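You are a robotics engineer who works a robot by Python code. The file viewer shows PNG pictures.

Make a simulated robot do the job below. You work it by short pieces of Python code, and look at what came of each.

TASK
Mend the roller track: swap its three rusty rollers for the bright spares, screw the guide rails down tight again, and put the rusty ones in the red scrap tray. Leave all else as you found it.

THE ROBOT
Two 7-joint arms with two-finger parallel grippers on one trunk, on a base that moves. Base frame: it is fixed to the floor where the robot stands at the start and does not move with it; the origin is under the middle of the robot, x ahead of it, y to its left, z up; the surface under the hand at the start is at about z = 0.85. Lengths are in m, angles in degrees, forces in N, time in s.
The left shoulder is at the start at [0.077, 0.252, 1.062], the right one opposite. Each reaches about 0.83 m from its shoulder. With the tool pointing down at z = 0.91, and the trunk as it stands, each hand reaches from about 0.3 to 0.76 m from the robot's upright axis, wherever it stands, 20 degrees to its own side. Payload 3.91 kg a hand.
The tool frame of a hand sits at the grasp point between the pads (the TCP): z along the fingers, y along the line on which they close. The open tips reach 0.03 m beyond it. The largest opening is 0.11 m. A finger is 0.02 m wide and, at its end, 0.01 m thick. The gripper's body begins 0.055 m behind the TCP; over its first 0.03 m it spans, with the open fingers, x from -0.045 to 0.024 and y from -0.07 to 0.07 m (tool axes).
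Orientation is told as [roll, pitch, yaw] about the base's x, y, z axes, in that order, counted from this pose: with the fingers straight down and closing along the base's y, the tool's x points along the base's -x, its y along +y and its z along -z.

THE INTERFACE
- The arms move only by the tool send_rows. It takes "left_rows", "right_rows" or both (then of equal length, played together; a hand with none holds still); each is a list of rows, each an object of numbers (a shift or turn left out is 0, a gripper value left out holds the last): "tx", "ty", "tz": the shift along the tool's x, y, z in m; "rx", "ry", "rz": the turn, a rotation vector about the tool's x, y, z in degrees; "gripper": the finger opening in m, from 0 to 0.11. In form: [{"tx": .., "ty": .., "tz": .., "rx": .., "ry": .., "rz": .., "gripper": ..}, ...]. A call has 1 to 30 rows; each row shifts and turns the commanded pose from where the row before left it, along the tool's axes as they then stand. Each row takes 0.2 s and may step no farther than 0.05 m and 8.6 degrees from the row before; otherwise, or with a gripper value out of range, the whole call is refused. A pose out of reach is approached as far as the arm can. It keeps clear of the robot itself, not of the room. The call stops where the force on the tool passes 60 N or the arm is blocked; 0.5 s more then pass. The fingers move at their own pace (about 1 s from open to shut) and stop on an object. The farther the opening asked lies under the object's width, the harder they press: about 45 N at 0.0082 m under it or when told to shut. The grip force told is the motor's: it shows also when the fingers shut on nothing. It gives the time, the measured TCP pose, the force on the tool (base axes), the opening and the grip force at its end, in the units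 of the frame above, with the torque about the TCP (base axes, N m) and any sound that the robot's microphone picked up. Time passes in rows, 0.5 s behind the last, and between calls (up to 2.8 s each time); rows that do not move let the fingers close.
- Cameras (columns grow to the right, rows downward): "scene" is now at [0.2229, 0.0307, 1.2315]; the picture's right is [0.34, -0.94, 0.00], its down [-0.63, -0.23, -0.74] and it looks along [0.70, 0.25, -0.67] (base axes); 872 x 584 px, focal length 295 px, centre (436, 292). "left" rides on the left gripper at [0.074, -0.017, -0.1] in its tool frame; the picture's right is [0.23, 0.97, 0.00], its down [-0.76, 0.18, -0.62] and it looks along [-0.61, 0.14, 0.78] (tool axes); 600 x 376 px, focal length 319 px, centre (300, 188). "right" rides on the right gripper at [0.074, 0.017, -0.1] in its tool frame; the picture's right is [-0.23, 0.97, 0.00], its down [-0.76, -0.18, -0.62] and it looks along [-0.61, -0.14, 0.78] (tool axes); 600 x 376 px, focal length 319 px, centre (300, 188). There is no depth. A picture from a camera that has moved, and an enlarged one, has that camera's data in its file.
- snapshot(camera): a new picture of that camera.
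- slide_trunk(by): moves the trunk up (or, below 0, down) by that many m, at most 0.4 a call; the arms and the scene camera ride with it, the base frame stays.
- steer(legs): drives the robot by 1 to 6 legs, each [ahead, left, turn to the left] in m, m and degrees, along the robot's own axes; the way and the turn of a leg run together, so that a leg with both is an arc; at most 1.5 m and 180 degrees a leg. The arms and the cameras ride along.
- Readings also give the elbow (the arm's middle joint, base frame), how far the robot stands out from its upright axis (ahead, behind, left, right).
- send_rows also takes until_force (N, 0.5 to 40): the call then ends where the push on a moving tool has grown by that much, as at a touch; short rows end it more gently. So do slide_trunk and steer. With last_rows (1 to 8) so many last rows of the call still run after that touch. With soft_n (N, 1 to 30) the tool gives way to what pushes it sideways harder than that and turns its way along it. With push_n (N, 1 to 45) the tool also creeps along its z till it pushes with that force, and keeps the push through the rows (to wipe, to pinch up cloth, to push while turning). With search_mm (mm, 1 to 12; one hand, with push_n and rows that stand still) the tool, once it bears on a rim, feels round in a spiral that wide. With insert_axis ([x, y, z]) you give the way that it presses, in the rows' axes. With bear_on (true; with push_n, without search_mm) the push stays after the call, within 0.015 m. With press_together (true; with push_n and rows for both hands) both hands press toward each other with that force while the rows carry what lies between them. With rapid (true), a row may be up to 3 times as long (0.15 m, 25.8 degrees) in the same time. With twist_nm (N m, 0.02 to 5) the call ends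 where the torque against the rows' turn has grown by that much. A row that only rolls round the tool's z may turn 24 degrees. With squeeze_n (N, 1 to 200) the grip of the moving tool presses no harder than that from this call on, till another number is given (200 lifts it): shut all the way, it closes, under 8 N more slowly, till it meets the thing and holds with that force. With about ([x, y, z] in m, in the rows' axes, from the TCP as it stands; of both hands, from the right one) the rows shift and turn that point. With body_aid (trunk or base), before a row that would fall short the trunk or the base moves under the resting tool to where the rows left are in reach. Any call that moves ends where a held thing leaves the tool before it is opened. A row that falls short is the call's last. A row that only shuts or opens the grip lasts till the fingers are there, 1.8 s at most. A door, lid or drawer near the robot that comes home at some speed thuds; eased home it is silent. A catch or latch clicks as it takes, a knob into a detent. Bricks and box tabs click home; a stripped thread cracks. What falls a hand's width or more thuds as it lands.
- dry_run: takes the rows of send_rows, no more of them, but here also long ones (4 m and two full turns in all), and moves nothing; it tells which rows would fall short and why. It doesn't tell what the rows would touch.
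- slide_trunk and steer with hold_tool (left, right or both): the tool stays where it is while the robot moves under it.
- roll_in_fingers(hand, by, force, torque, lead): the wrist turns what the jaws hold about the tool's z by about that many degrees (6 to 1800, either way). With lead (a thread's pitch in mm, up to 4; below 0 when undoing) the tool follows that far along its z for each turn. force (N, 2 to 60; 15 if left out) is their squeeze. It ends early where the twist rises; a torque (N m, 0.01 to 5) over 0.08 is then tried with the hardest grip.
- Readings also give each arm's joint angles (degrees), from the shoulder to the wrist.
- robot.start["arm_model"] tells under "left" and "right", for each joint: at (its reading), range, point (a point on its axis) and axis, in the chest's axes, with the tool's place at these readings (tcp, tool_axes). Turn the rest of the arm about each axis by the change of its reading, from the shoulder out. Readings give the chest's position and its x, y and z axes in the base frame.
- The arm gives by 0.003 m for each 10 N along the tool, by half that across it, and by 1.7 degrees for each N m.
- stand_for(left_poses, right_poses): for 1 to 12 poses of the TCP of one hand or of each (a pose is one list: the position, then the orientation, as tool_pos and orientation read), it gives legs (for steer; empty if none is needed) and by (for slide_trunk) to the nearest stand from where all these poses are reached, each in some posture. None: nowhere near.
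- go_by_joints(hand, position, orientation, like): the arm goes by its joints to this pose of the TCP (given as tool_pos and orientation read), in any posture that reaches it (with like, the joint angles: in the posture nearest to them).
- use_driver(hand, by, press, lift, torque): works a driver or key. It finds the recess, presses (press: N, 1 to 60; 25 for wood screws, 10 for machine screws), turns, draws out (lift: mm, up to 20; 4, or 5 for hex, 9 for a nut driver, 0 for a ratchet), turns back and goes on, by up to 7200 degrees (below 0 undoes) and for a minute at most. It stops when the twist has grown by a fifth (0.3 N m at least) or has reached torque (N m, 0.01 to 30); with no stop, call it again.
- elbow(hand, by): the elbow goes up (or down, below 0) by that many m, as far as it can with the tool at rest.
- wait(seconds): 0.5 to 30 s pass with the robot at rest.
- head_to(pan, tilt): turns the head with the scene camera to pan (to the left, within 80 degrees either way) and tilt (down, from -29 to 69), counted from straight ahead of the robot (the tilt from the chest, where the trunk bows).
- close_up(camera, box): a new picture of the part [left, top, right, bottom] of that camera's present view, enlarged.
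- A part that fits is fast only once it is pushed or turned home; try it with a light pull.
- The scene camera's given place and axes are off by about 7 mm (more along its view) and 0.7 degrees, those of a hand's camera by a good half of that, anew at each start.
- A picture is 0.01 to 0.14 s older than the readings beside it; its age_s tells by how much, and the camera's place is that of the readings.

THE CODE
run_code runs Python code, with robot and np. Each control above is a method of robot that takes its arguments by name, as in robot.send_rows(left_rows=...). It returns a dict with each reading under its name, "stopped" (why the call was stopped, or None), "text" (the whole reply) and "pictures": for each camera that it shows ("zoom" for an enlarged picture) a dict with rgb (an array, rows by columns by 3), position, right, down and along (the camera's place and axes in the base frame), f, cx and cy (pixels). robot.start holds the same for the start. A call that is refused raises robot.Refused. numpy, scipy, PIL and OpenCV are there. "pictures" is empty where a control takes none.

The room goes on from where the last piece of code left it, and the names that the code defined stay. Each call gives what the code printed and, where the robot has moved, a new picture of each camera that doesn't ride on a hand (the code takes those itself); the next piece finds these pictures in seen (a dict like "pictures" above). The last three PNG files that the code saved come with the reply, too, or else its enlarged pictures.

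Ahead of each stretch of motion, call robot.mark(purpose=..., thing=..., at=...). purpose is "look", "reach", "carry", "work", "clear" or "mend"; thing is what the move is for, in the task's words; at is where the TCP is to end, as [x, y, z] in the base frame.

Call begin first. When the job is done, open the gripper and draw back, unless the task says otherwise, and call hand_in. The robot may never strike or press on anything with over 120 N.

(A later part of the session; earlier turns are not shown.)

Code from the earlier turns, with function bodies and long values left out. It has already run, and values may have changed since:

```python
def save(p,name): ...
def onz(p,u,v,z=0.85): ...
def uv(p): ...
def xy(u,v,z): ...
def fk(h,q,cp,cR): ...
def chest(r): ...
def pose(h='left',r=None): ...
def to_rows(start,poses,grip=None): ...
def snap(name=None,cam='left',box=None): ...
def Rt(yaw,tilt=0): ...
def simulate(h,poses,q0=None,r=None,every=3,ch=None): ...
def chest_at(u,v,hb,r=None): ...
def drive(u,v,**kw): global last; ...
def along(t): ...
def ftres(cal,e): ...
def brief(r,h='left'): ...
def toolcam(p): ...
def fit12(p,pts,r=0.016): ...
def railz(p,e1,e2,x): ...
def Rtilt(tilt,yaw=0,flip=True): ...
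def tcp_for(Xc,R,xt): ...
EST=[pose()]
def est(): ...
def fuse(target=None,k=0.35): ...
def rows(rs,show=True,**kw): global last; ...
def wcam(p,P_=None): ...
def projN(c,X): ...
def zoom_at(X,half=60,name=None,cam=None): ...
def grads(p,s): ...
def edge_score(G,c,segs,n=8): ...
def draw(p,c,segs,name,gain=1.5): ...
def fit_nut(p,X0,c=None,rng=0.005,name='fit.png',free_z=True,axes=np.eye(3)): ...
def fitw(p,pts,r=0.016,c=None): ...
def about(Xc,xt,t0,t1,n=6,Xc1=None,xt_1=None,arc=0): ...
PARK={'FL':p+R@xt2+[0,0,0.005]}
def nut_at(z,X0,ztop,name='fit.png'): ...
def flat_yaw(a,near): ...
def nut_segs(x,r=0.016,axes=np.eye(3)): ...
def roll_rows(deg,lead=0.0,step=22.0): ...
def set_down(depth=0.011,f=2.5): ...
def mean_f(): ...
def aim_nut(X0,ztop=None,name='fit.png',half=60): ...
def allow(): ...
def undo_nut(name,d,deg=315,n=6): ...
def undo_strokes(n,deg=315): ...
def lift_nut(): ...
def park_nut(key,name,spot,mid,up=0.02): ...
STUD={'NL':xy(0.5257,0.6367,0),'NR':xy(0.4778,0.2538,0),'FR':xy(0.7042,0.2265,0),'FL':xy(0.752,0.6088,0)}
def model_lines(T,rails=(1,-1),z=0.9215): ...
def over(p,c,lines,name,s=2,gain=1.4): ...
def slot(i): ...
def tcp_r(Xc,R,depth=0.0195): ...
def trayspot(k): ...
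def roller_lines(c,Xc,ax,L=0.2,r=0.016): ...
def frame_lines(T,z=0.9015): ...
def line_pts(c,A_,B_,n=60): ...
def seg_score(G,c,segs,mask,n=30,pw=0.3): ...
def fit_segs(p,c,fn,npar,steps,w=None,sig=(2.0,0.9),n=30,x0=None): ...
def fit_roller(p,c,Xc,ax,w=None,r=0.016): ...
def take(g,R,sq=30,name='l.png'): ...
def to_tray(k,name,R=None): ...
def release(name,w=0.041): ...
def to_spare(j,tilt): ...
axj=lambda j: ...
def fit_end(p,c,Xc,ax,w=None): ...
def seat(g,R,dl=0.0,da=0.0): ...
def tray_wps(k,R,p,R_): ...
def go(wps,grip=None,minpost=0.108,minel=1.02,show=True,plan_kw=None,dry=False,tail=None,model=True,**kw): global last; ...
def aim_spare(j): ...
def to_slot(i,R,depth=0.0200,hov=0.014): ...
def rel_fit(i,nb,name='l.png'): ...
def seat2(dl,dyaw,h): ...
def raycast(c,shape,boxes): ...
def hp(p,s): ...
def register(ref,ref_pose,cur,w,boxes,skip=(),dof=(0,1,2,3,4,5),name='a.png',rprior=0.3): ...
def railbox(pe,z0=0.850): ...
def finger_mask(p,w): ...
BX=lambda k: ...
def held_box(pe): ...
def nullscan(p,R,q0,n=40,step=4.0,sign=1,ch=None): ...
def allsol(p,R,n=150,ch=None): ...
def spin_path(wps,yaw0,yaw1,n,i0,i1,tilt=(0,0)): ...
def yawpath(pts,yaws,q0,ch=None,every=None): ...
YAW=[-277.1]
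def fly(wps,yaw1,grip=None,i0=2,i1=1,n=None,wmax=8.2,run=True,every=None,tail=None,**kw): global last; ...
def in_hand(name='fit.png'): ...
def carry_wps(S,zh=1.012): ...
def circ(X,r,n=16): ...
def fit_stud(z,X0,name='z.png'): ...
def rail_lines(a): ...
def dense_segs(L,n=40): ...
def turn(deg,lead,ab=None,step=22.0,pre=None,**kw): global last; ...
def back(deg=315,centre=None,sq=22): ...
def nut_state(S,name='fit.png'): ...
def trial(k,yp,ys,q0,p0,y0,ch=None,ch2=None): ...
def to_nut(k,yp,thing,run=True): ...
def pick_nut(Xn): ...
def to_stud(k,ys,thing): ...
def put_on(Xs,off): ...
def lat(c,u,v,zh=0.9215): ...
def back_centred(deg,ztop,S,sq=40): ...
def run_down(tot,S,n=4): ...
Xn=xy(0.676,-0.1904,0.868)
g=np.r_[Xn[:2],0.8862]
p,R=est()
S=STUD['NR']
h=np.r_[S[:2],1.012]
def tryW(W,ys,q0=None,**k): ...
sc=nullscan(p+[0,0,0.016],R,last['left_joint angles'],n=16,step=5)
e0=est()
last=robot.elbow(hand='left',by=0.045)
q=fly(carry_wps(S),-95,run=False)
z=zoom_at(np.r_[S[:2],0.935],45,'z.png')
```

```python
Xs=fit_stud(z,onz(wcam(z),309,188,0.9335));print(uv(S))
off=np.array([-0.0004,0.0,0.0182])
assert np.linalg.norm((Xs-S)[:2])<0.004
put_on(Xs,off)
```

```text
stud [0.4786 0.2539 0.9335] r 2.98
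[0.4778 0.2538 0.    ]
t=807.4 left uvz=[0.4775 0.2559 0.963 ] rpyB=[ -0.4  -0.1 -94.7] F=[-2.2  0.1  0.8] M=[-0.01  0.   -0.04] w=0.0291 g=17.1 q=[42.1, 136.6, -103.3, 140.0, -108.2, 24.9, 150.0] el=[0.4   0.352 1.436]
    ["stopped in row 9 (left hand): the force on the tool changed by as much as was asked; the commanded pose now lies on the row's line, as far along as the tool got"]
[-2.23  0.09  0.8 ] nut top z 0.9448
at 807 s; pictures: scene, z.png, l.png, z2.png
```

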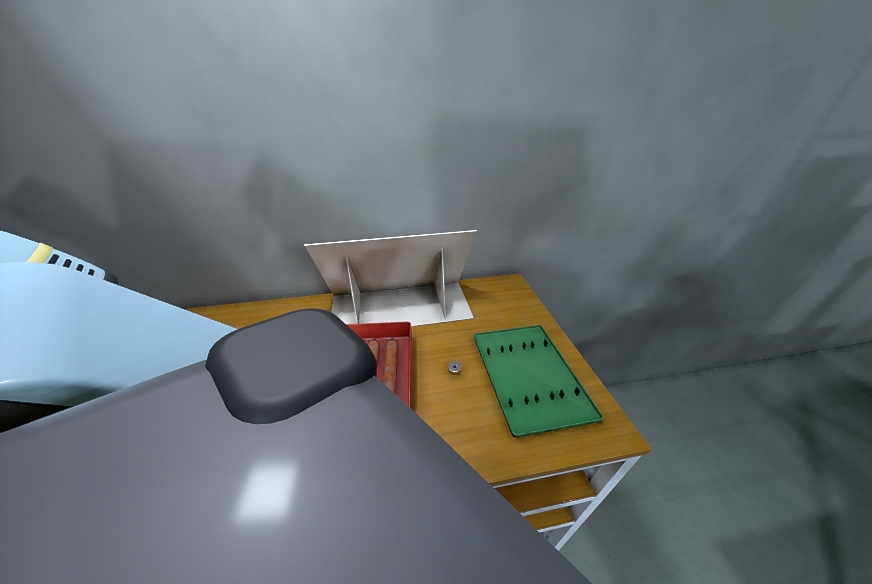

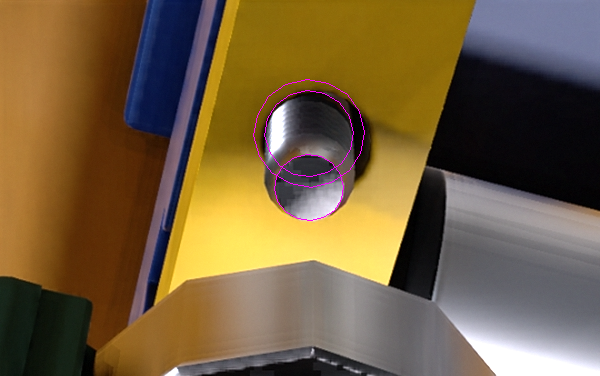

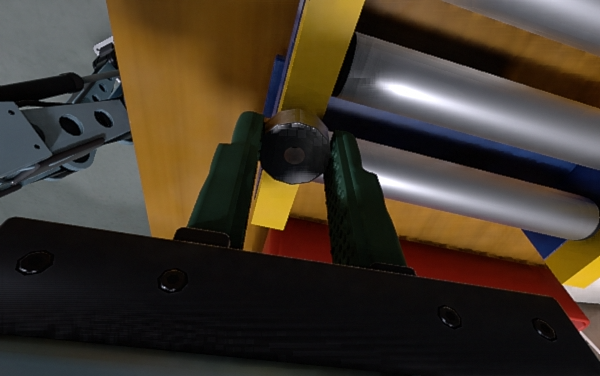

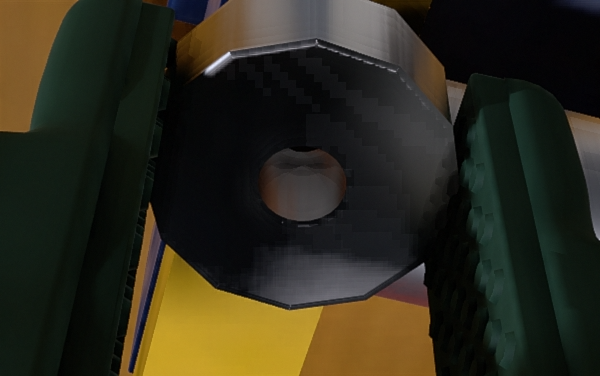

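```python
p,R=est();YAW[0]=-94.7
q,m=yawpath([p,p],[-94.7,-94.7-315],last['left_joint angles'],every=2)
q,m=yawpath([p,p],[-94.7-315,-94.7],q,every=4)
print(robot.dry_run(left_rows=roll_rows(315))['text'],allow())
```

```text
0 [0.478 0.256 0.963] [  38.  136. -102.  140. -110.   22.  138.] err 0.000 elbow [0.41 0.34 1.44] post 0.302 0.302
2 [0.478 0.256 0.963] [  30.  135.  -99.  140. -115.   16.  117.] err 0.000 elbow [0.43 0.32 1.45] post 0.330 0.330
4 [0.478 0.256 0.963] [  23.  135.  -96.  140. -125.   11.  100.] err 0.000 elbow [0.45 0.3  1.46] post 0.354 0.354
6 [0.478 0.256 0.963] [  18.  134.  -95.  140. -138.    8.   85.] err 0.000 elbow [0.46 0.28 1.46] post 0.371 0.371
8 [0.478 0.256 0.963] [  15.  134.  -93.  140. -152.    7.   71.] err 0.000 elbow [0.47 0.27 1.46] post 0.382 0.382
10 [0.478 0.256 0.963] [  13.  134.  -93.  140. -162.    6.   53.] err 0.000 elbow [0.47 0.27 1.46] post 0.389 0.389
12 [0.478 0.256 0.963] [  13.  134.  -92.  140. -164.    6.   27.] err 0.000 elbow [0.47 0.26 1.46] post 0.390 0.390
14 [0.478 0.256 0.963] [  13.  134.  -92.  140. -164.    6.   -2.] err 0.000 elbow [0.47 0.26 1.46] post 0.390 0.390
16 [0.478 0.256 0.963] [  13.  134.  -92.  140. -164.    6.  -31.] err 0.000 elbow [0.47 0.26 1.46] post 0.390 0.390
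18 [0.478 0.256 0.963] [  13.  134.  -92.  140. -164.    6.  -59.] err 0.000 elbow [0.47 0.26 1.46] post 0.390 0.390
20 [0.478 0.256 0.963] [  13.  134.  -92.  140. -164.    6.  -88.] err 0.000 elbow [0.47 0.26 1.46] post 0.390 0.390
21 [0.478 0.256 0.963] [  13.  134.  -92.  140. -164.    6. -102.] err 0.000 elbow [0.47 0.26 1.46] post 0.390 0.390
min post elbow 0.302 link 0.302, min elbow z 1.44, max err 0.0001
0 [0.478 0.256 0.963] [  13.  134.  -93.  140. -163.    6.  -89.] err 0.000 elbow [0.47 0.27 1.46] post 0.389 0.389
4 [0.478 0.256 0.963] [  14.  134.  -93.  140. -154.    7.  -41.] err 0.000 elbow [0.47 0.27 1.46] post 0.384 0.384
8 [0.478 0.256 0.963] [  21.  135.  -96.  140. -128.   10.  -11.] err 0.000 elbow [0.45 0.29 1.46] post 0.360 0.360
12 [0.478 0.256 0.963] [  37.  136. -102.  140. -110.   21.   24.] err 0.000 elbow [0.41 0.34 1.44] post 0.306 0.306
16 [0.478 0.256 0.963] [  52.  139. -106.  140. -106.   32.   73.] err 0.000 elbow [0.37 0.38 1.42] post 0.263 0.263
20 [0.478 0.256 0.963] [  63.  142. -109.  140. -105.   41.  126.] err 0.000 elbow [0.34 0.4  1.39] post 0.239 0.239
21 [0.478 0.256 0.963] [  65.  142. -110.  140. -105.   43.  140.] err 0.000 elbow [0.33 0.41 1.38] post 0.234 0.234
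min post elbow 0.234 link 0.234, min elbow z 1.38, max err 0.0001
every row is in reach [360.0, -30.0]
at 807 s; pictures: scene
```

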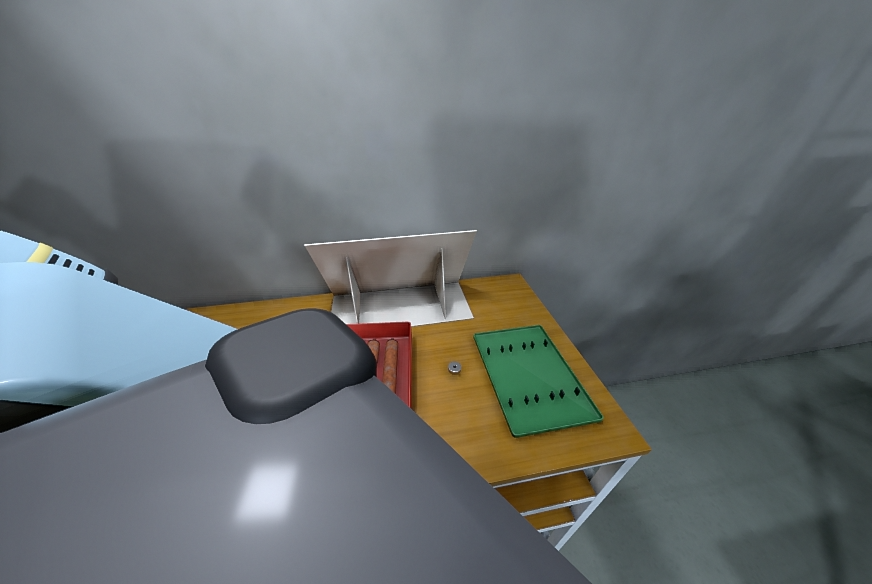

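```python
robot.mark(purpose="work",thing="screw the near rail's right thumb nut down",at=[float(Xs[0]),float(Xs[1]),0.955])
turn(315,0.00125*315/360+0.0008,step=18,twist_nm=0.15)
snap('l.png');z=zoom_at(est()[0]+est()[1]@[0,0,0.016],70,'z.png')
if not last['stopped'] and np.linalg.norm(last['left_ft_force'])<12:
    Xc=back_centred(315,0.9432,Xs)
    turn(315,0.00125*315/360,twist_nm=0.2);tot=630
```

```text
t=811.5 left uvz=[0.4785 0.2531 0.9623] rpyB=[ -0.1   0.2 -49.9] F=[-2.3  0.7  0.1] M=[-0.06 -0.02  0.02] w=0.0291 g=17.4 q=[17.1, 133.7, -94.0, 140.1, -141.6, 8.5, -125.6] el=[0.466 0.28  1.458]
   yaw -409.8
fit [0.4772 0.2548 0.9431] 17.7
  centre [0.4772 0.2551 0.9432] tcp [0.4778 0.2545 0.9615] [ -0.1   0.  -94.7]
t=817.1 left uvz=[0.478  0.2545 0.9608] rpyB=[  0.2   0.2 -95. ] F=[ 1.3  0.4 -0.5] M=[-0.   -0.02  0.02] w=0.029 g=39.8 q=[62.8, 140.7, -110.3, 140.0, -107.1, 41.1, 142.1] el=[0.347 0.4   1.384]
t=820.7 left uvz=[0.4767 0.2549 0.9577] rpyB=[  0.    0.  -50.2] F=[ 0.5 -2.6 -0.1] M=[-0.07 -0.    0.06] w=0.0289 g=39.5 q=[17.1, 132.7, -94.4, 139.8, -145.4, 9.0, -122.1] el=[0.47  0.282 1.456]
   yaw -410.0
at 821 s; pictures: scene, l.png, z.png, fit.png
```

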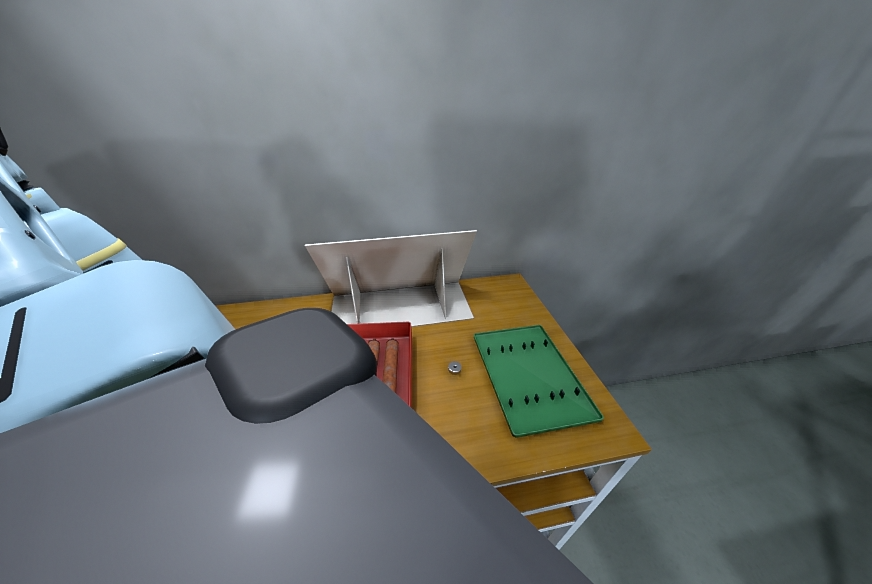

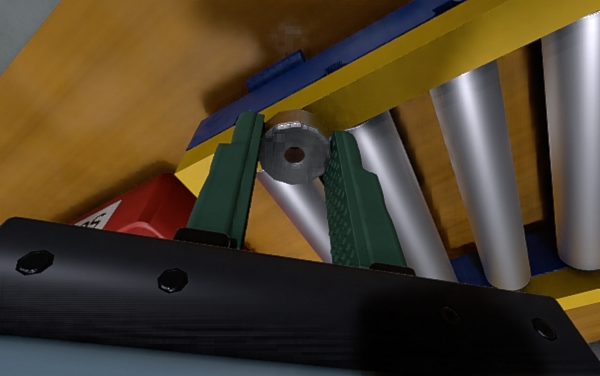

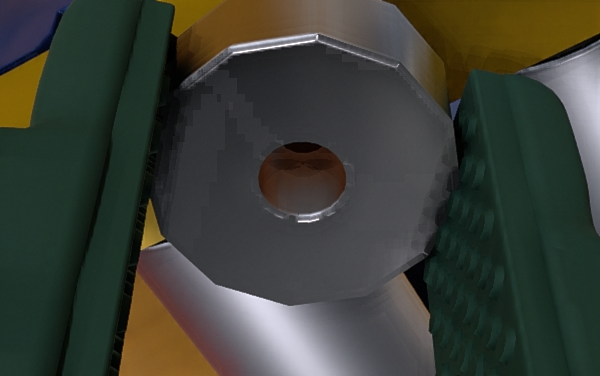

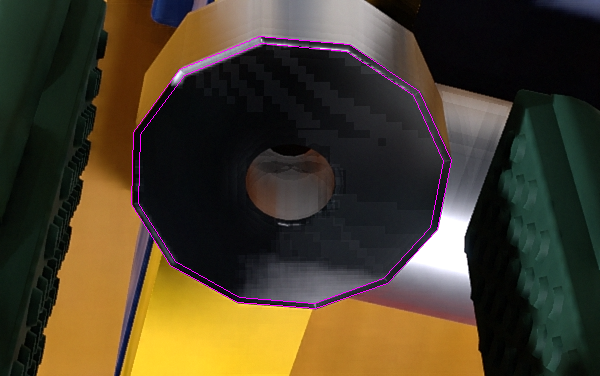

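```python
tot=run_down(tot,Xc)
```

```text
regrip w 0.0289 F [ 1.5 -0.2 -0.1] q7 141.7 None
t=828.8 left uvz=[0.4779 0.2549 0.9578] rpyB=[  0.    0.  -50.3] F=[ 2.8 -2.7  3.2] M=[-0.03  0.03  0.05] w=0.0289 g=45.4 q=[17.3, 132.7, -94.4, 139.8, -145.9, 9.1, -121.9] el=[0.471 0.278 1.455]
   yaw -409.9
total 945
  regrip w 0.0289 F [ 0.8 -0.9  0.4] q7 141.6 None
t=837.4 left uvz=[0.4776 0.2541 0.9555] rpyB=[ -0.   -0.1 -50.1] F=[-2.2 -0.8 -0.2] M=[0.14 0.09 0.  ] w=0.0289 g=44.8 q=[17.9, 132.5, -94.6, 139.7, -144.9, 9.3, -122.7] el=[0.468 0.282 1.449]
   yaw -409.9
total 1260
  regrip w 0.0289 F [0.1 0.1 0.7] q7 141.9 None
t=847.3 left uvz=[0.4772 0.2542 0.9534] rpyB=[-0.2  0.1 14.3] F=[-0.  -1.4  0.7] M=[ 0.03 -0.04 -0.2 ] w=0.0289 g=44.7 q=[19.6, 132.3, -95.6, 139.7, -142.0, 9.8, -61.8] el=[0.466 0.287 1.453]
    ['stopped in row 20 (left hand): the torque grew by the amount asked; the commanded pose is now the measured one']
   yaw -345.7
total 1511
   nut top [0.4778 0.2543 0.9382] angle 21.9
at 847 s; pictures: scene, fit.png, l.png
```

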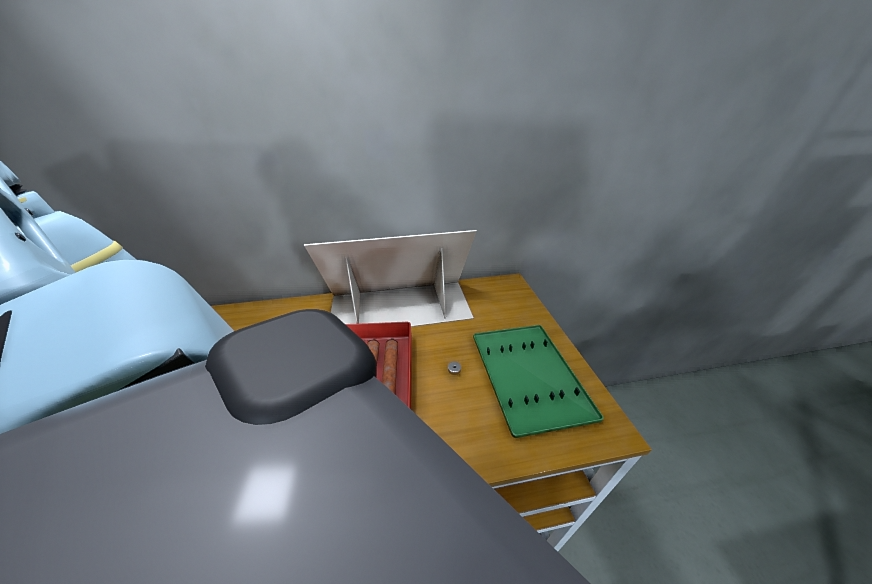

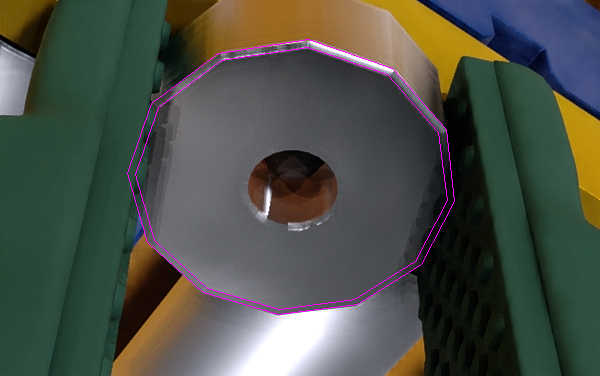

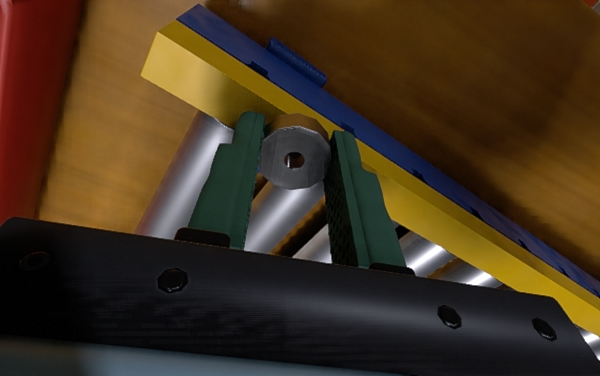

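```python
p,R=est();chM=chest_at(0.054,0.1125,-55.1);S=STUD['FL'];X=PARK['FL']
for yp in (-360,-270,-180):
    print('yp',yp)
    try: q=to_nut('FL',yp,'',run=False) if False else fly([p+[0,0,0.028],np.r_[(p+0.08*(X-p))[:2],1.0],np.r_[(p+0.55*(X-p))[:2],0.995],np.r_[(p+0.96*(X-p))[:2],0.962],np.r_[X[:2],0.925]],yp,i0=3,run=False)
    except AssertionError as e: print(e);continue
    q,m=yawpath([np.r_[X[:2],0.925],np.r_[X[:2],0.885]],[yp,yp],q);print(' park',np.round(q),np.round(uv(fk('left',q,*chest(last))[2][3]),2))
    H=np.r_[S[:2],1.012]-(xy(0.054,0.1125,0)-xy(0.0555,-0.027,0))
    for ys in (-30,20):
        q2,m=yawpath([np.r_[X[:2],0.885],np.r_[X[:2],0.98],xy(0.66,0.15,1.01),H],[yp,yp,(yp+ys)/2,ys],q);m=list(m)
        q3,m3=yawpath([np.r_[S[:2],1.012],np.r_[S[:2],0.957]],[ys,ys],q2,ch=chM);m3=list(m3)
        q4,m4=yawpath([np.r_[S[:2],0.957]]*2,[ys,ys-315],q3,ch=chM)
        print('  ys',ys,np.round(q2),np.round(m,3),'\n      ',np.round(q3),np.round(m3,3),'\n      ',np.round(q4),np.round(m4,3),np.round(uv(fk('left',q4,*chM)[2][3]),2))
```

```text
yp -360
[np.float64(0.37820507350978483), np.float64(0.37820507350978483), np.float64(1.3595142843958683), np.float64(0.008537111002718579)]
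yp -270
[np.float64(0.37820507350978483), np.float64(0.37820507350978483), np.float64(1.36221882772988), np.float64(0.008540857574593788)]
yp -180
[np.float64(0.3726494745341692), np.float64(0.3726494745341692), np.float64(1.3621902906293135), np.float64(0.008859990264967706)]
at 847 s; pictures: none, as the robot has not moved
```

```python
W0=[p+[0,0,0.028],xy(0.51,0.245,0.997),xy(0.60,0.12,0.997),xy(0.62,-0.08,0.985),xy(0.617,-0.175,0.958),np.r_[X[:2],0.925]]
for yp in (-360,-270,-180):
    print('yp',yp)
    try: q=fly(W0,yp,i0=3,run=False)
    except AssertionError as e: print(e);continue
    q,m=yawpath([np.r_[X[:2],0.925],np.r_[X[:2],0.885]],[yp,yp],q);print(' park',np.round(q),np.round(uv(fk('left',q,*chest(last))[2][3]),2))
    H=np.r_[S[:2],1.012]-(xy(0.054,0.1125,0)-xy(0.0555,-0.027,0))
    for ys in (-30,20):
        q2,m=yawpath([np.r_[X[:2],0.885],np.r_[X[:2],0.98],xy(0.66,0.15,1.01),H],[yp,yp,(yp+ys)/2,ys],q);m=list(m)
        q3,m3=yawpath([np.r_[S[:2],1.012],np.r_[S[:2],0.957]],[ys,ys],q2,ch=chM);m3=list(m3)
        q4,m4=yawpath([np.r_[S[:2],0.957]]*2,[ys,ys-315],q3,ch=chM)
        print('  ys',ys,np.round(q2),np.round(m,3),'\n      ',np.round(q3),np.round(m3,3),'\n      ',np.round(q4),np.round(m4,3),np.round(uv(fk('left',q4,*chM)[2][3]),2))
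```

```text
yp -360
[np.float64(0.37921497006627564), np.float64(0.37921497006627564), np.float64(1.3625594027276282), np.float64(0.13039654565402015)]
yp -270
[np.float64(0.37921497006627564), np.float64(0.37921497006627564), np.float64(1.362595900851347), np.float64(0.13039835932347546)]
yp -180
[np.float64(0.3732130498044741), np.float64(0.3732130498044741), np.float64(1.3598259780645017), np.float64(0.13752526205031204)]
at 847 s; pictures: none, as the robot has not moved
```

```python
poses=spin_path(W0,YAW[0],-270,18,3,17);simulate('left',poses,every=1)
print(robot.dry_run(left_rows=to_rows(est(),poses))['text'])
W1=[p+[0,0,0.028],np.r_[(p+0.08*(X-p))[:2],1.0],np.r_[(p+0.55*(X-p))[:2],0.995],np.r_[(p+0.96*(X-p))[:2],0.962],np.r_[X[:2],0.925]]
poses=spin_path(W1,YAW[0],-270,18,3,17);simulate('left',poses,every=1)
print(robot.dry_run(left_rows=to_rows(est(),poses))['text'])
```

```text
0 [0.477 0.254 0.968] [  17.  135.  -94.  141. -141.    7.  -62.] err 0.000 elbow [0.46 0.27 1.47] post 0.377 0.377
1 [0.493 0.25  0.993] [   8.  141.  -88.  140. -137.   -1.  -62.] err 0.000 elbow [0.47 0.23 1.49] post 0.420 0.409
2 [0.524 0.238 0.997] [  -1.  142.  -80.  136. -134.   -6.  -58.] err 0.000 elbow [0.49 0.19 1.49] post 0.462 0.430
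3 [0.549 0.216 0.997] [  -9.  143.  -72.  134. -131.  -10.  -52.] err 0.000 elbow [0.5  0.16 1.49] post 0.500 0.461
4 [0.569 0.188 0.997] [ -16.  146.  -65.  132. -127.  -13.  -44.] err 0.000 elbow [0.51 0.12 1.48] post 0.539 0.494
5 [0.585 0.158 0.997] [ -17.  147.  -58.  130. -142.  -12.  -17.] err 0.000 elbow [0.51 0.11 1.48] post 0.548 0.528
6 [0.598 0.126 0.997] [ -17.  147.  -52.  128. -163.  -11.   14.] err 0.001 elbow [0.51 0.11 1.48] post 0.552 0.535
7 [0.607 0.093 0.997] [ -21.  147.  -46.  126. -164.  -12.   27.] err 0.016 elbow [0.52 0.09 1.47] post 0.568 0.536
8 [0.613 0.06  0.996] [ -24.  147.  -40.  125. -164.  -13.   39.] err 0.031 elbow [0.53 0.08 1.46] post 0.583 0.536
9 [0.616 0.026 0.994] [ -27.  147.  -35.  123. -164.  -15.   51.] err 0.045 elbow [0.53 0.07 1.45] post 0.596 0.536
10 [ 0.618 -0.008  0.992] [ -30.  147.  -30.  120. -164.  -16.   63.] err 0.058 elbow [0.54 0.06 1.45] post 0.607 0.536
11 [ 0.619 -0.042  0.989] [ -33.  147.  -25.  118. -164.  -17.   75.] err 0.071 elbow [0.54 0.05 1.44] post 0.618 0.536
12 [ 0.62  -0.076  0.985] [ -35.  147.  -21.  114. -164.  -19.   87.] err 0.083 elbow [0.55 0.04 1.43] post 0.628 0.536
13 [ 0.62  -0.11   0.981] [ -38.  147.  -18.  111. -164.  -20.   99.] err 0.096 elbow [0.55 0.03 1.42] post 0.637 0.536
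14 [ 0.619 -0.143  0.973] [ -41.  147.  -14.  107. -164.  -22.  109.] err 0.109 elbow [0.56 0.02 1.4 ] post 0.647 0.536
15 [ 0.617 -0.174  0.959] [ -45.  147.  -11.  102. -164.  -22.  119.] err 0.123 elbow [0.56 0.01 1.39] post 0.658 0.536
16 [ 0.616 -0.186  0.936] [ -50.  147.   -9.  100. -164.  -21.  122.] err 0.129 elbow [0.57 0.   1.37] post 0.667 0.536
17 [ 0.616 -0.188  0.925] [ -51.  147.   -9.   99. -164.  -20.  122.] err 0.130 elbow [ 0.57 -0.    1.36] post 0.671 0.536
min post elbow 0.377 link 0.377, min elbow z 1.36, max err 0.1304
every row is in reach
0 [0.477 0.254 0.967] [  17.  135.  -94.  141. -141.    7.  -62.] err 0.000 elbow [0.46 0.28 1.46] post 0.377 0.377
1 [0.481 0.243 0.993] [  10.  141.  -89.  143. -138.    3.  -62.] err 0.000 elbow [0.46 0.24 1.49] post 0.409 0.409
2 [0.49  0.214 1.   ] [   5.  143.  -80.  144. -134.    3.  -58.] err 0.003 elbow [0.47 0.21 1.5 ] post 0.437 0.437
3 [0.499 0.183 1.   ] [   1.  143.  -71.  144. -129.    4.  -54.] err 0.009 elbow [0.48 0.19 1.5 ] post 0.460 0.460
4 [0.509 0.153 0.999] [  -4.  144.  -62.  144. -123.    4.  -48.] err 0.007 elbow [0.49 0.17 1.5 ] post 0.486 0.486
5 [0.519 0.122 0.999] [  -9.  146.  -54.  144. -115.    4.  -43.] err 0.000 elbow [0.5  0.14 1.5 ] post 0.514 0.513
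6 [0.528 0.092 0.998] [-12. 147. -46. 142. -93.   5. -52.] err 0.000 elbow [0.5  0.12 1.49] post 0.535 0.527
7 [0.538 0.062 0.997] [-14. 147. -38. 140. -80.   9. -53.] err 0.000 elbow [0.51 0.11 1.49] post 0.544 0.532
8 [0.547 0.031 0.996] [-16. 146. -31. 136. -72.  12. -50.] err 0.000 elbow [0.51 0.1  1.48] post 0.555 0.536
9 [0.557 0.001 0.995] [-19. 146. -25. 133. -67.  15. -46.] err 0.000 elbow [0.52 0.09 1.48] post 0.569 0.536
10 [ 0.566 -0.029  0.993] [-22. 146. -19. 129. -62.  19. -41.] err 0.000 elbow [0.52 0.08 1.47] post 0.584 0.536
11 [ 0.576 -0.059  0.99 ] [-26. 147. -13. 124. -58.  21. -36.] err 0.000 elbow [0.53 0.06 1.46] post 0.600 0.536
12 [ 0.585 -0.09   0.986] [-30. 147.  -7. 119. -55.  24. -30.] err 0.000 elbow [0.53 0.05 1.45] post 0.616 0.536
13 [ 0.594 -0.119  0.98 ] [-34. 147.  -2. 113. -53.  28. -24.] err 0.000 elbow [0.54 0.03 1.43] post 0.632 0.536
14 [ 0.604 -0.149  0.972] [-39. 147.   4. 107. -52.  31. -18.] err 0.000 elbow [0.55 0.02 1.42] post 0.648 0.536
15 [ 0.612 -0.175  0.957] [-45. 147.   9. 101. -52.  34. -12.] err 0.000 elbow [0.56 0.   1.39] post 0.664 0.536
16 [ 0.615 -0.185  0.935] [-50. 147.  12.  97. -54.  33.  -9.] err 0.000 elbow [ 0.56 -0.01  1.37] post 0.675 0.536
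17 [ 0.616 -0.188  0.925] [-52. 147.  13.  96. -55.  33.  -9.] err 0.000 elbow [ 0.56 -0.01  1.36] post 0.680 0.536
min post elbow 0.377 link 0.377, min elbow z 1.36, max err 0.0086
left hand would fall short: row 3 (row 3: joint 4 at its end (1 is at the shoulder); short by 0.011 m and 0.0 degrees; another posture of the arm reaches the last pose; with body_aid the robot looks for a place from which the rows are in reach)
at 847 s; pictures: scene
```

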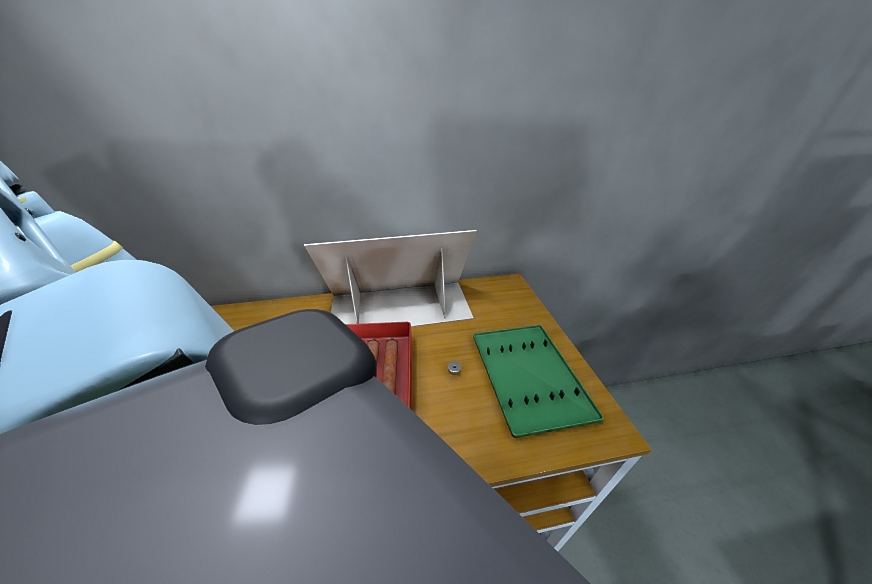

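```python
W2=[p+[0,0,0.026],xy(0.49,0.235,0.988),xy(0.535,0.12,0.988),xy(0.585,-0.06,0.982),xy(0.612,-0.172,0.957),np.r_[X[:2],0.925]]
for yp in (-270,-225,-180):
    print('yp',yp)
    try: q=fly(W2,yp,i0=2,run=False,every=3)
    except AssertionError as e: print(e);continue
    q,m=yawpath([np.r_[X[:2],0.925],np.r_[X[:2],0.885]],[yp,yp],q);print(' park',np.round(q),np.round(uv(fk('left',q,*chest(last))[2][3]),2))
    for ys in (-30,20):
        q2,m=yawpath([np.r_[X[:2],0.885],np.r_[X[:2],0.98],xy(0.66,0.15,1.01),H],[yp,yp,(yp+ys)/2,ys],q);m=list(m)
        q3,m3=yawpath([np.r_[S[:2],1.012],np.r_[S[:2],0.957]],[ys,ys],q2,ch=chM);m3=list(m3)
        q4,m4=yawpath([np.r_[S[:2],0.957]]*2,[ys,ys-315],q3,ch=chM)
        print('  ys',ys,np.round(q2),np.round(m,3),'\n      ',np.round(q3),np.round(m3,3),'\n      ',np.round(q4),np.round(m4,3),np.round(uv(fk('left',q4,*chM)[2][3]),2))
```

```text
yp -270
0 [0.477 0.254 0.97 ] [  16.  136.  -94.  141. -141.    7.  -62.] err 0.000 elbow [0.46 0.27 1.47] post 0.379 0.379
3 [0.521 0.162 0.988] [  -4.  141.  -63.  142. -122.    4.  -49.] err 0.000 elbow [0.5  0.18 1.49] post 0.482 0.482
6 [0.556 0.053 0.987] [ -23.  147.  -37.  135. -164.   -3.   39.] err 0.030 elbow [0.52 0.08 1.47] post 0.580 0.536
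9 [ 0.585 -0.058  0.982] [ -33.  147.  -21.  123. -164.  -12.   82.] err 0.077 elbow [0.54 0.04 1.44] post 0.621 0.536
12 [ 0.611 -0.167  0.96 ] [ -45.  147.  -11.  104. -164.  -21.  118.] err 0.120 elbow [0.56 0.01 1.39] post 0.656 0.536
14 [ 0.616 -0.188  0.925] [ -51.  147.   -9.   99. -164.  -20.  122.] err 0.130 elbow [ 0.57 -0.    1.36] post 0.671 0.536
min post elbow 0.379 link 0.379, min elbow z 1.36, max err 0.1304
[np.float64(0.3790056048844458), np.float64(0.3790056048844458), np.float64(1.3625959008513473), np.float64(0.13039835932347538)]
yp -225
0 [0.477 0.254 0.965] [  17.  135.  -94.  140. -141.    8.  -62.] err 0.000 elbow [0.46 0.28 1.46] post 0.375 0.375
3 [0.509 0.195 0.988] [   2.  140.  -73.  142. -126.    4.  -51.] err 0.000 elbow [0.49 0.21 1.49] post 0.450 0.450
6 [0.536 0.116 0.988] [ -13.  145.  -51.  140. -102.    3.  -34.] err 0.000 elbow [0.51 0.13 1.49] post 0.529 0.522
9 [0.56  0.036 0.987] [-18. 145. -32. 134. -68.  11. -31.] err 0.000 elbow [0.52 0.1  1.48] post 0.560 0.536
12 [ 0.581 -0.045  0.983] [-26. 147. -16. 124. -56.  19. -10.] err 0.000 elbow [0.53 0.06 1.46] post 0.601 0.536
15 [ 0.601 -0.126  0.973] [-36. 147.  -1. 111. -52.  28.  16.] err 0.000 elbow [0.54 0.03 1.43] post 0.638 0.536
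18 [ 0.615 -0.185  0.934] [-50. 147.  12.  97. -54.  33.  36.] err 0.000 elbow [ 0.56 -0.01  1.37] post 0.676 0.536
19 [ 0.616 -0.188  0.925] [-52. 147.  13.  96. -55.  33.  36.] err 0.000 elbow [ 0.56 -0.01  1.36] post 0.680 0.536
min post elbow 0.375 link 0.375, min elbow z 1.36, max err 0.0002
20 [-52. 147.  13.  96. -55.  33.  36.] [0.375 0.375 1.362 0.   ]
 park [-59. 147.  15.  92. -58.  31.  38.] [ 0.57 -0.02  1.33]
  ys -30 [ -66.  147.   62.  131. -164.  115.  172.] [0.483 0.483 1.251 1.399] 
       [-65.  66.  65.  45. -87.  78. 136.] [0.156 0.156 1.209 0.   ] 
       [ -63.   65.   66.   46.  -90.   79. -172.] [0.16  0.16  1.205 0.02 ] [0.46 0.51 1.21]
  ys 20 [ -66.  147.    5.  119. -164.  115.  172.] [0.499 0.493 1.251 1.352] 
       [ -66.  126.  -79.  116. -164.   75.   97.] [0.435 0.167 1.29  0.462] 
       [ -66.   92.  -79.   90. -164.  115. -172.] [0.255 0.041 1.243 0.545] [0.53 0.45 1.24]
yp -180
0 [0.477 0.254 0.963] [  18.  134.  -95.  140. -141.    8.  -62.] err 0.000 elbow [0.46 0.28 1.46] post 0.373 0.373
3 [0.501 0.214 0.988] [   5.  140.  -79.  142. -129.    4.  -53.] err 0.000 elbow [0.48 0.22 1.49] post 0.433 0.433
6 [0.524 0.152 0.988] [  -4.  141.  -61.  141. -108.    6.  -36.] err 0.000 elbow [0.5  0.18 1.48] post 0.478 0.478
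9 [0.545 0.089 0.988] [-10. 141. -44. 138. -87.  11. -21.] err 0.000 elbow [0.51 0.15 1.48] post 0.512 0.509
12 [0.563 0.026 0.986] [-17. 142. -29. 133. -74.  16.   1.] err 0.000 elbow [0.52 0.12 1.47] post 0.546 0.530
15 [ 0.579 -0.038  0.983] [-25. 145. -16. 125. -61.  20.  22.] err 0.000 elbow [0.53 0.08 1.46] post 0.588 0.536
18 [ 0.595 -0.102  0.978] [-33. 147.  -5. 115. -53.  25.  43.] err 0.000 elbow [0.54 0.04 1.44] post 0.626 0.536
21 [ 0.61  -0.164  0.962] [-43. 147.   7. 103. -52.  32.  69.] err 0.000 elbow [0.55 0.01 1.4 ] post 0.658 0.536
24 [ 0.616 -0.188  0.925] [-52. 147.  13.  96. -55.  33.  81.] err 0.000 elbow [ 0.56 -0.01  1.36] post 0.680 0.536
min post elbow 0.373 link 0.373, min elbow z 1.36, max err 0.0002
25 [-52. 147.  13.  96. -55.  33.  81.] [0.373 0.373 1.362 0.   ]
 park [-59. 147.  15.  92. -58.  31.  83.] [ 0.57 -0.02  1.33]
  ys -30 [ -66.  147.   62.  131. -164.  115.  172.] [0.468 0.468 1.251 1.399] 
       [-65.  66.  65.  45. -87.  78. 136.] [0.156 0.156 1.209 0.   ] 
       [ -63.   65.   66.   46.  -90.   79. -172.] [0.16  0.16  1.205 0.02 ] [0.46 0.51 1.21]
  ys 20 [ -66.  147.    5.  119. -164.  115.  172.] [0.485 0.485 1.251 1.352] 
       [ -66.  126.  -79.  116. -164.   75.   97.] [0.435 0.167 1.29  0.462] 
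       [ -66.   92.  -79.   90. -164.  115. -172.] [0.255 0.041 1.243 0.545] [0.53 0.45 1.24]
at 847 s; pictures: scene
```

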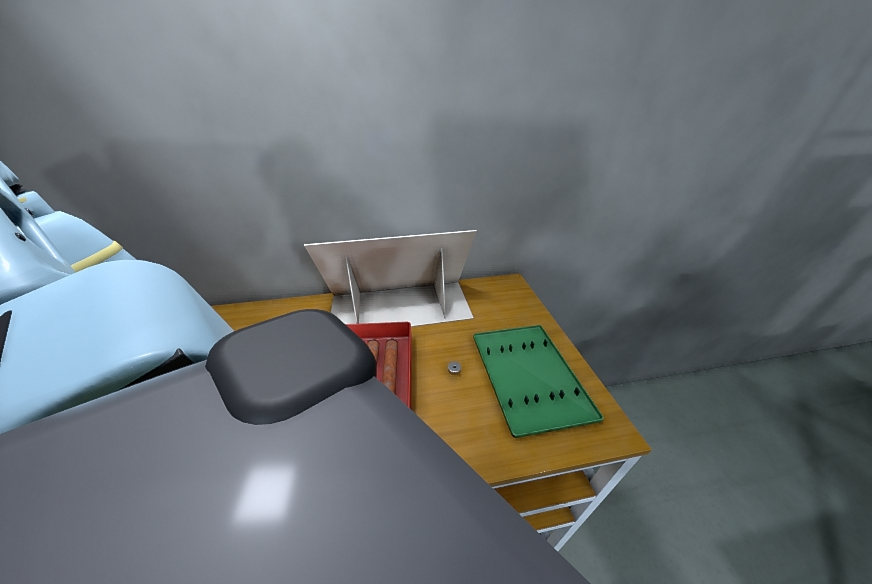

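```python
HFL=np.r_[S[:2],1.012]-(xy(0.054,0.1125,0)-xy(0.0555,-0.027,0));print(uv(HFL))
yp=-180;q=np.array([-59,147,15,92,-58,31,83.])
for ys in (-40,-10,20):
    q2,m=yawpath([np.r_[X[:2],0.885],np.r_[X[:2],0.98],xy(0.68,0.14,1.01),HFL],[yp,yp,(yp+ys)/2,ys],q);m=list(m)
    q3,m3=yawpath([np.r_[S[:2],1.012],np.r_[S[:2],0.957]],[ys,ys],q2,ch=chM);m3=list(m3)
    q4,m4=yawpath([np.r_[S[:2],0.957]]*2,[ys,ys-315],q3,ch=chM);m4=list(m4)
    q5,m5=yawpath([np.r_[S[:2],0.957]]*2,[ys-315,ys],q4,ch=chM)
    print('  ys',ys,np.round(q2),np.round(m,3),'\n      ',np.round(q3),np.round(m3,3),'\n      ',np.round(q4),np.round(m4,3),np.round(uv(fk('left',q4,*chM)[2][3]),2),np.round(q5),np.round(m5,3))
```

```text
[0.7535 0.4693 1.012 ]
  ys -40 [ 18. 109. -97.  49.  -2.  60. 104.] [0.374 0.367 1.33  0.   ] 
       [  20.  102. -101.   45.    1.   57.  103.] [0.255 0.255 1.29  0.   ] 
       [ 116.  116. -114.   48.  -90.   78. -172.] [0.156 0.156 1.205 0.051] [0.46 0.51 1.21] [ 117.  115. -115.   45.  -89.   79.  126.] [0.162 0.162 1.205 0.007]
  ys -10 [  9. 108. -96.  49.   6.  60. 130.] [0.386 0.376 1.33  0.   ] 
       [ 10. 101. -96.  45.   7.  57. 130.] [0.266 0.265 1.289 0.   ] 
       [  61.  105. -116.   45.  -31.   60. -170.] [0.215 0.215 1.28  0.   ] [0.51 0.48 1.28] [  2. 101. -93.  45.  12.  57. 128.] [0.227 0.227 1.285 0.   ]
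  ys 20 [  0. 108. -94.  49.  15.  61. 157.] [0.399 0.384 1.328 0.   ] 
       [ -0. 101. -92.  45.  13.  57. 158.] [0.275 0.274 1.288 0.   ] 
       [  49.  104. -112.   45.  -21.   58. -144.] [0.228 0.228 1.285 0.   ] [0.52 0.47 1.29] [ -1. 101. -92.  45.  13.  57. 158.] [0.231 0.231 1.286 0.   ]
at 847 s; pictures: none, as the robot has not moved
```

```python
p,R=est()
robot.mark(purpose="clear",thing="tightened thumb nut",at=[float(x) for x in p+[0,0,0.035]])
rows([{'gripper':0.044}],show=False)
robot.mark(purpose="reach",thing="thumb nut for the far rail's left stud",at=[float(X[0]),float(X[1]),0.885])
fly(W2,-180,i0=2)
EST[0]=pose() if np.linalg.norm(pose()[0]-est()[0])>0.002 else EST[0]
snap('l.png');Xn,a=aim_nut(X,0.868);print(uv(Xn),uv(X),uv(est()[0]))
```

```text
t=853.2 left uvz=[ 0.6183 -0.1888  0.926 ] rpyB=[  -0.2   -0.1 -179.5] F=[-0.4  1.1  0.1] M=[-0.01  0.02  0.02] w=0.0439 g=0.0 q=[-54.7, 139.4, 22.0, 95.5, -66.5, 40.9, 87.6] el=[0.582 0.02  1.339]
fit [ 0.6123 -0.19    0.8674] 24.1
[ 0.6129 -0.1899  0.868 ] [ 0.6162 -0.1884  0.868 ] [ 0.6169 -0.1886  0.9254]
at 853 s; pictures: scene, l.png, fit.png
```

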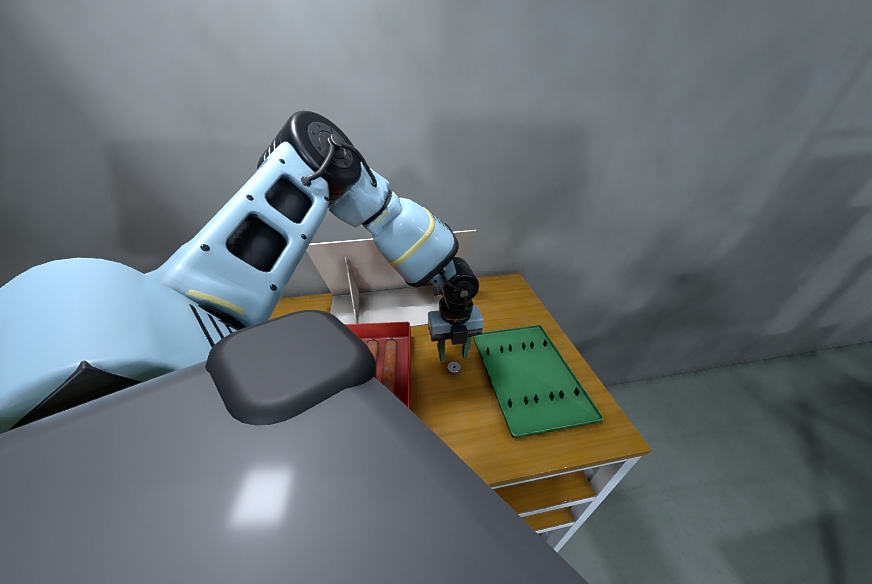

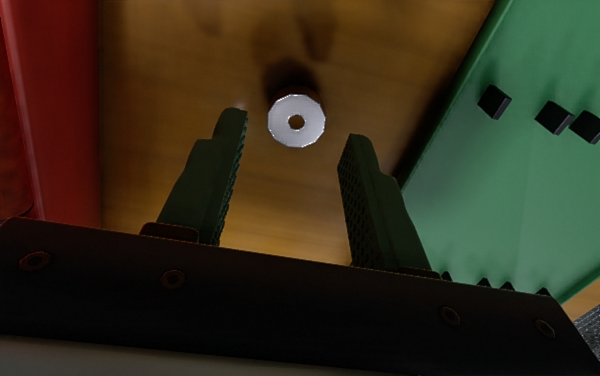

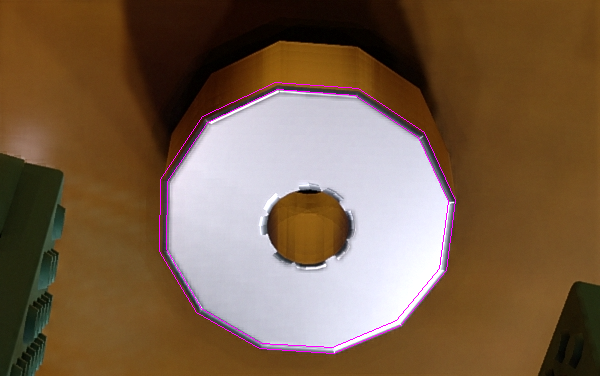

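```python
o=pick_nut(Xn)
p,R=est()
WFL=[p+[0,0,0.05],np.r_[(p+0.08*(HFL-p))[:2],0.98],xy(0.68,0.14,1.012),HFL]
q=fly(WFL,20,run=False,every=4)
```

```text
t=856.8 left uvz=[ 0.6145 -0.1878  0.8858] rpyB=[  -0.1   -0.1 -179.6] F=[ 0.1 -0.1  0.2] M=[ 0.01 -0.03  0.01] w=0.0294 g=17.2 q=[-60.7, 141.6, 22.0, 92.7, -67.3, 36.4, 88.6] el=[0.582 0.002 1.316]
[-0.14  0.02 -0.07]
nut top in tool axes mm [ 0.31 -0.04 16.81] angle 22.7
0 [ 0.614 -0.19   0.897] [-59. 141.  22.  94. -67.  38.  89.] err 0.000 elbow [0.58 0.01 1.32] post 0.669 0.535
4 [ 0.625 -0.14   0.979] [-40. 135.  12. 105. -65.  43. 103.] err 0.000 elbow [0.58 0.07 1.39] post 0.603 0.535
8 [ 0.645 -0.036  1.   ] [-19. 127. -10. 113. -66.  41. 125.] err 0.000 elbow [0.56 0.16 1.41] post 0.517 0.508
12 [0.665 0.07  1.01 ] [ -0. 128. -37. 114. -60.  38. 138.] err 0.000 elbow [0.53 0.22 1.43] post 0.453 0.453
16 [0.688 0.176 1.012] [ 10. 129. -57. 108. -47.  36. 145.] err 0.000 elbow [0.51 0.25 1.44] post 0.414 0.414
20 [0.712 0.281 1.012] [ 16. 126. -73.  95. -33.  39. 152.] err 0.000 elbow [0.5  0.28 1.43] post 0.387 0.387
24 [0.735 0.387 1.012] [ 20. 120. -86.  75. -19.  47. 162.] err 0.000 elbow [0.51 0.3  1.39] post 0.371 0.371
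28 [0.754 0.469 1.012] [ 24. 109. -98.  49.  -7.  60. 166.] err 0.000 elbow [0.52 0.31 1.33] post 0.365 0.360
min post elbow 0.365 link 0.360, min elbow z 1.32, max err 0.0001
29 [ 24. 109. -98.  49.  -7.  60. 166.] [0.365 0.36  1.324 0.   ]
at 857 s; pictures: scene, l.png, fit.png
```

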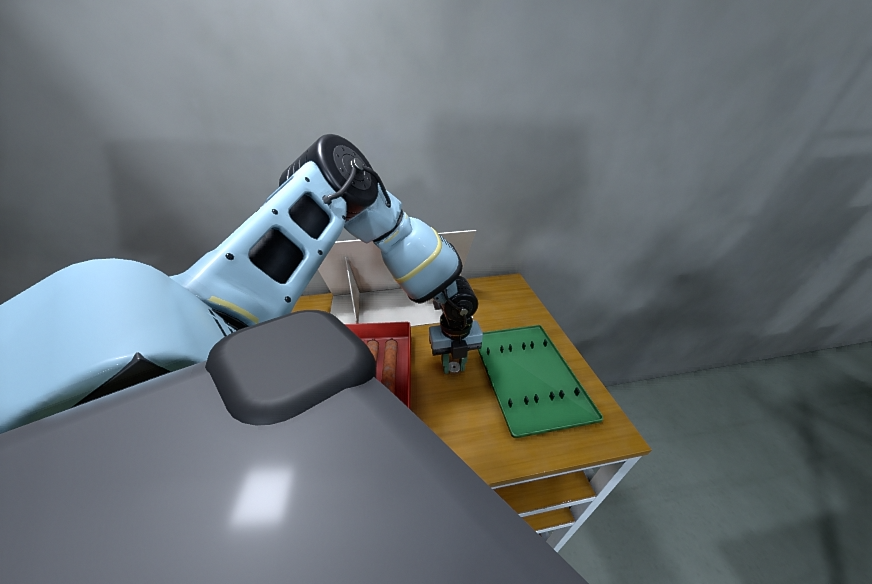

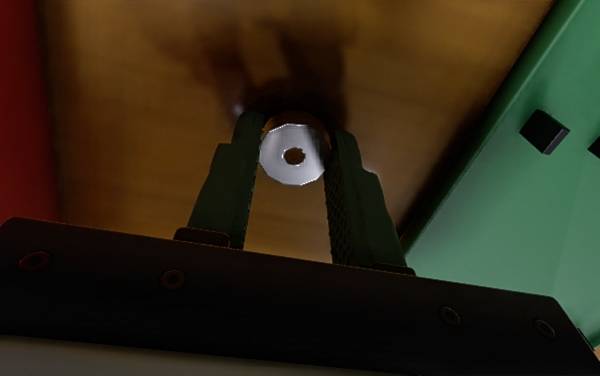

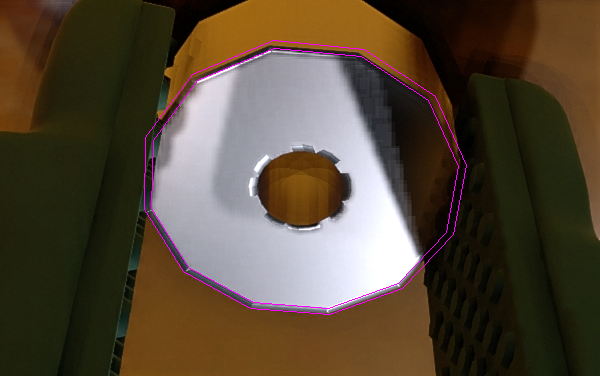

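```python
robot.mark(purpose="carry",thing="thumb nut for the far rail's left stud",at=[float(S[0]),float(S[1]),0.962])
rows([dict(tz=-0.002),dict(tz=-0.005),dict(tz=-0.009)],show=False)
fly(WFL,14)
simulate('left',[(est()[0]+xy(0.054,0.1125,0)-xy(0.0555,-0.027,0),est()[1])],every=1,ch=chest_at(0.054,0.1125,-55.1))
assert simulate.m[0]>0.15 and simulate.m[1]>0.12
drive(0.054,0.1125);fuse()
snap('l.png');o2=in_hand()
z=zoom_at(np.r_[S[:2],0.935],45,'z.png')
```

```text
t=859.0 left uvz=[ 0.6165 -0.1886  0.9007] rpyB=[   0.1    0.  -179.4] F=[-0.2 -0.4 -0.2] M=[-0.01  0.03  0.  ] w=0.0002 g=34.5 q=[-58.2, 140.5, 22.2, 94.4, -67.9, 38.1, 89.0] el=[0.585 0.01  1.329]
    ['stopped in row 1 (left hand): the held thing left the tool; the commanded pose is now the measured one']
Traceback (most recent call last):
  File "code192", line 3, in <module>
    fly(WFL,14)
    ~~~^^^^^^^^
  File "code149", line 17, in fly
    fuse(poses[-1]);YAW[0]=yaw1;brief(last);assert not last['stopped']
                                                   ^^^^^^^^^^^^^^^^^^^
AssertionError
at 859 s; pictures: scene
```

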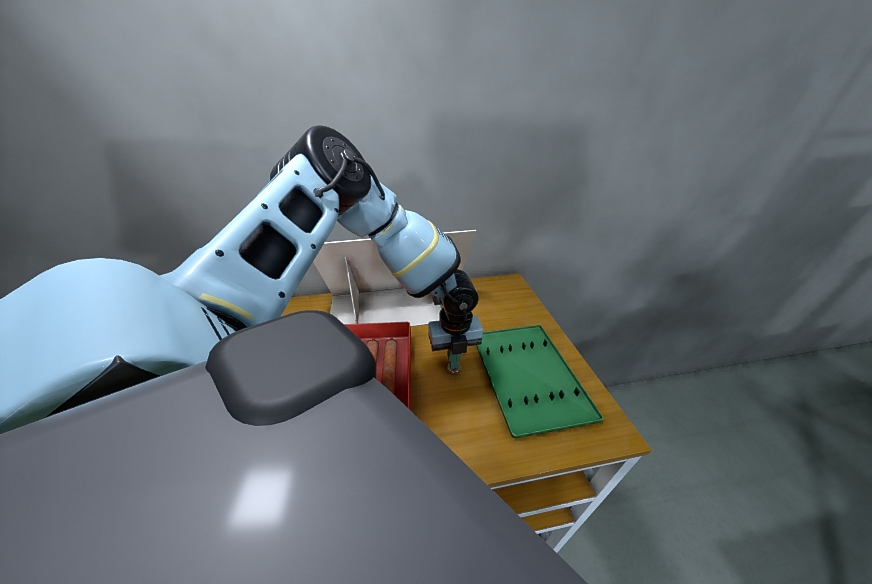

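```python
YAW[0]=-179.4
snap('l.png');z=zoom_at(np.r_[X[:2],0.865],70,'z.png')
sc_=robot.close_up(camera='scene',box=[420,340,490,387])['pictures']['zoom'];save(sc_,'s.png')
```

```text
at 859 s; pictures: l.png, z.png, s.png
```

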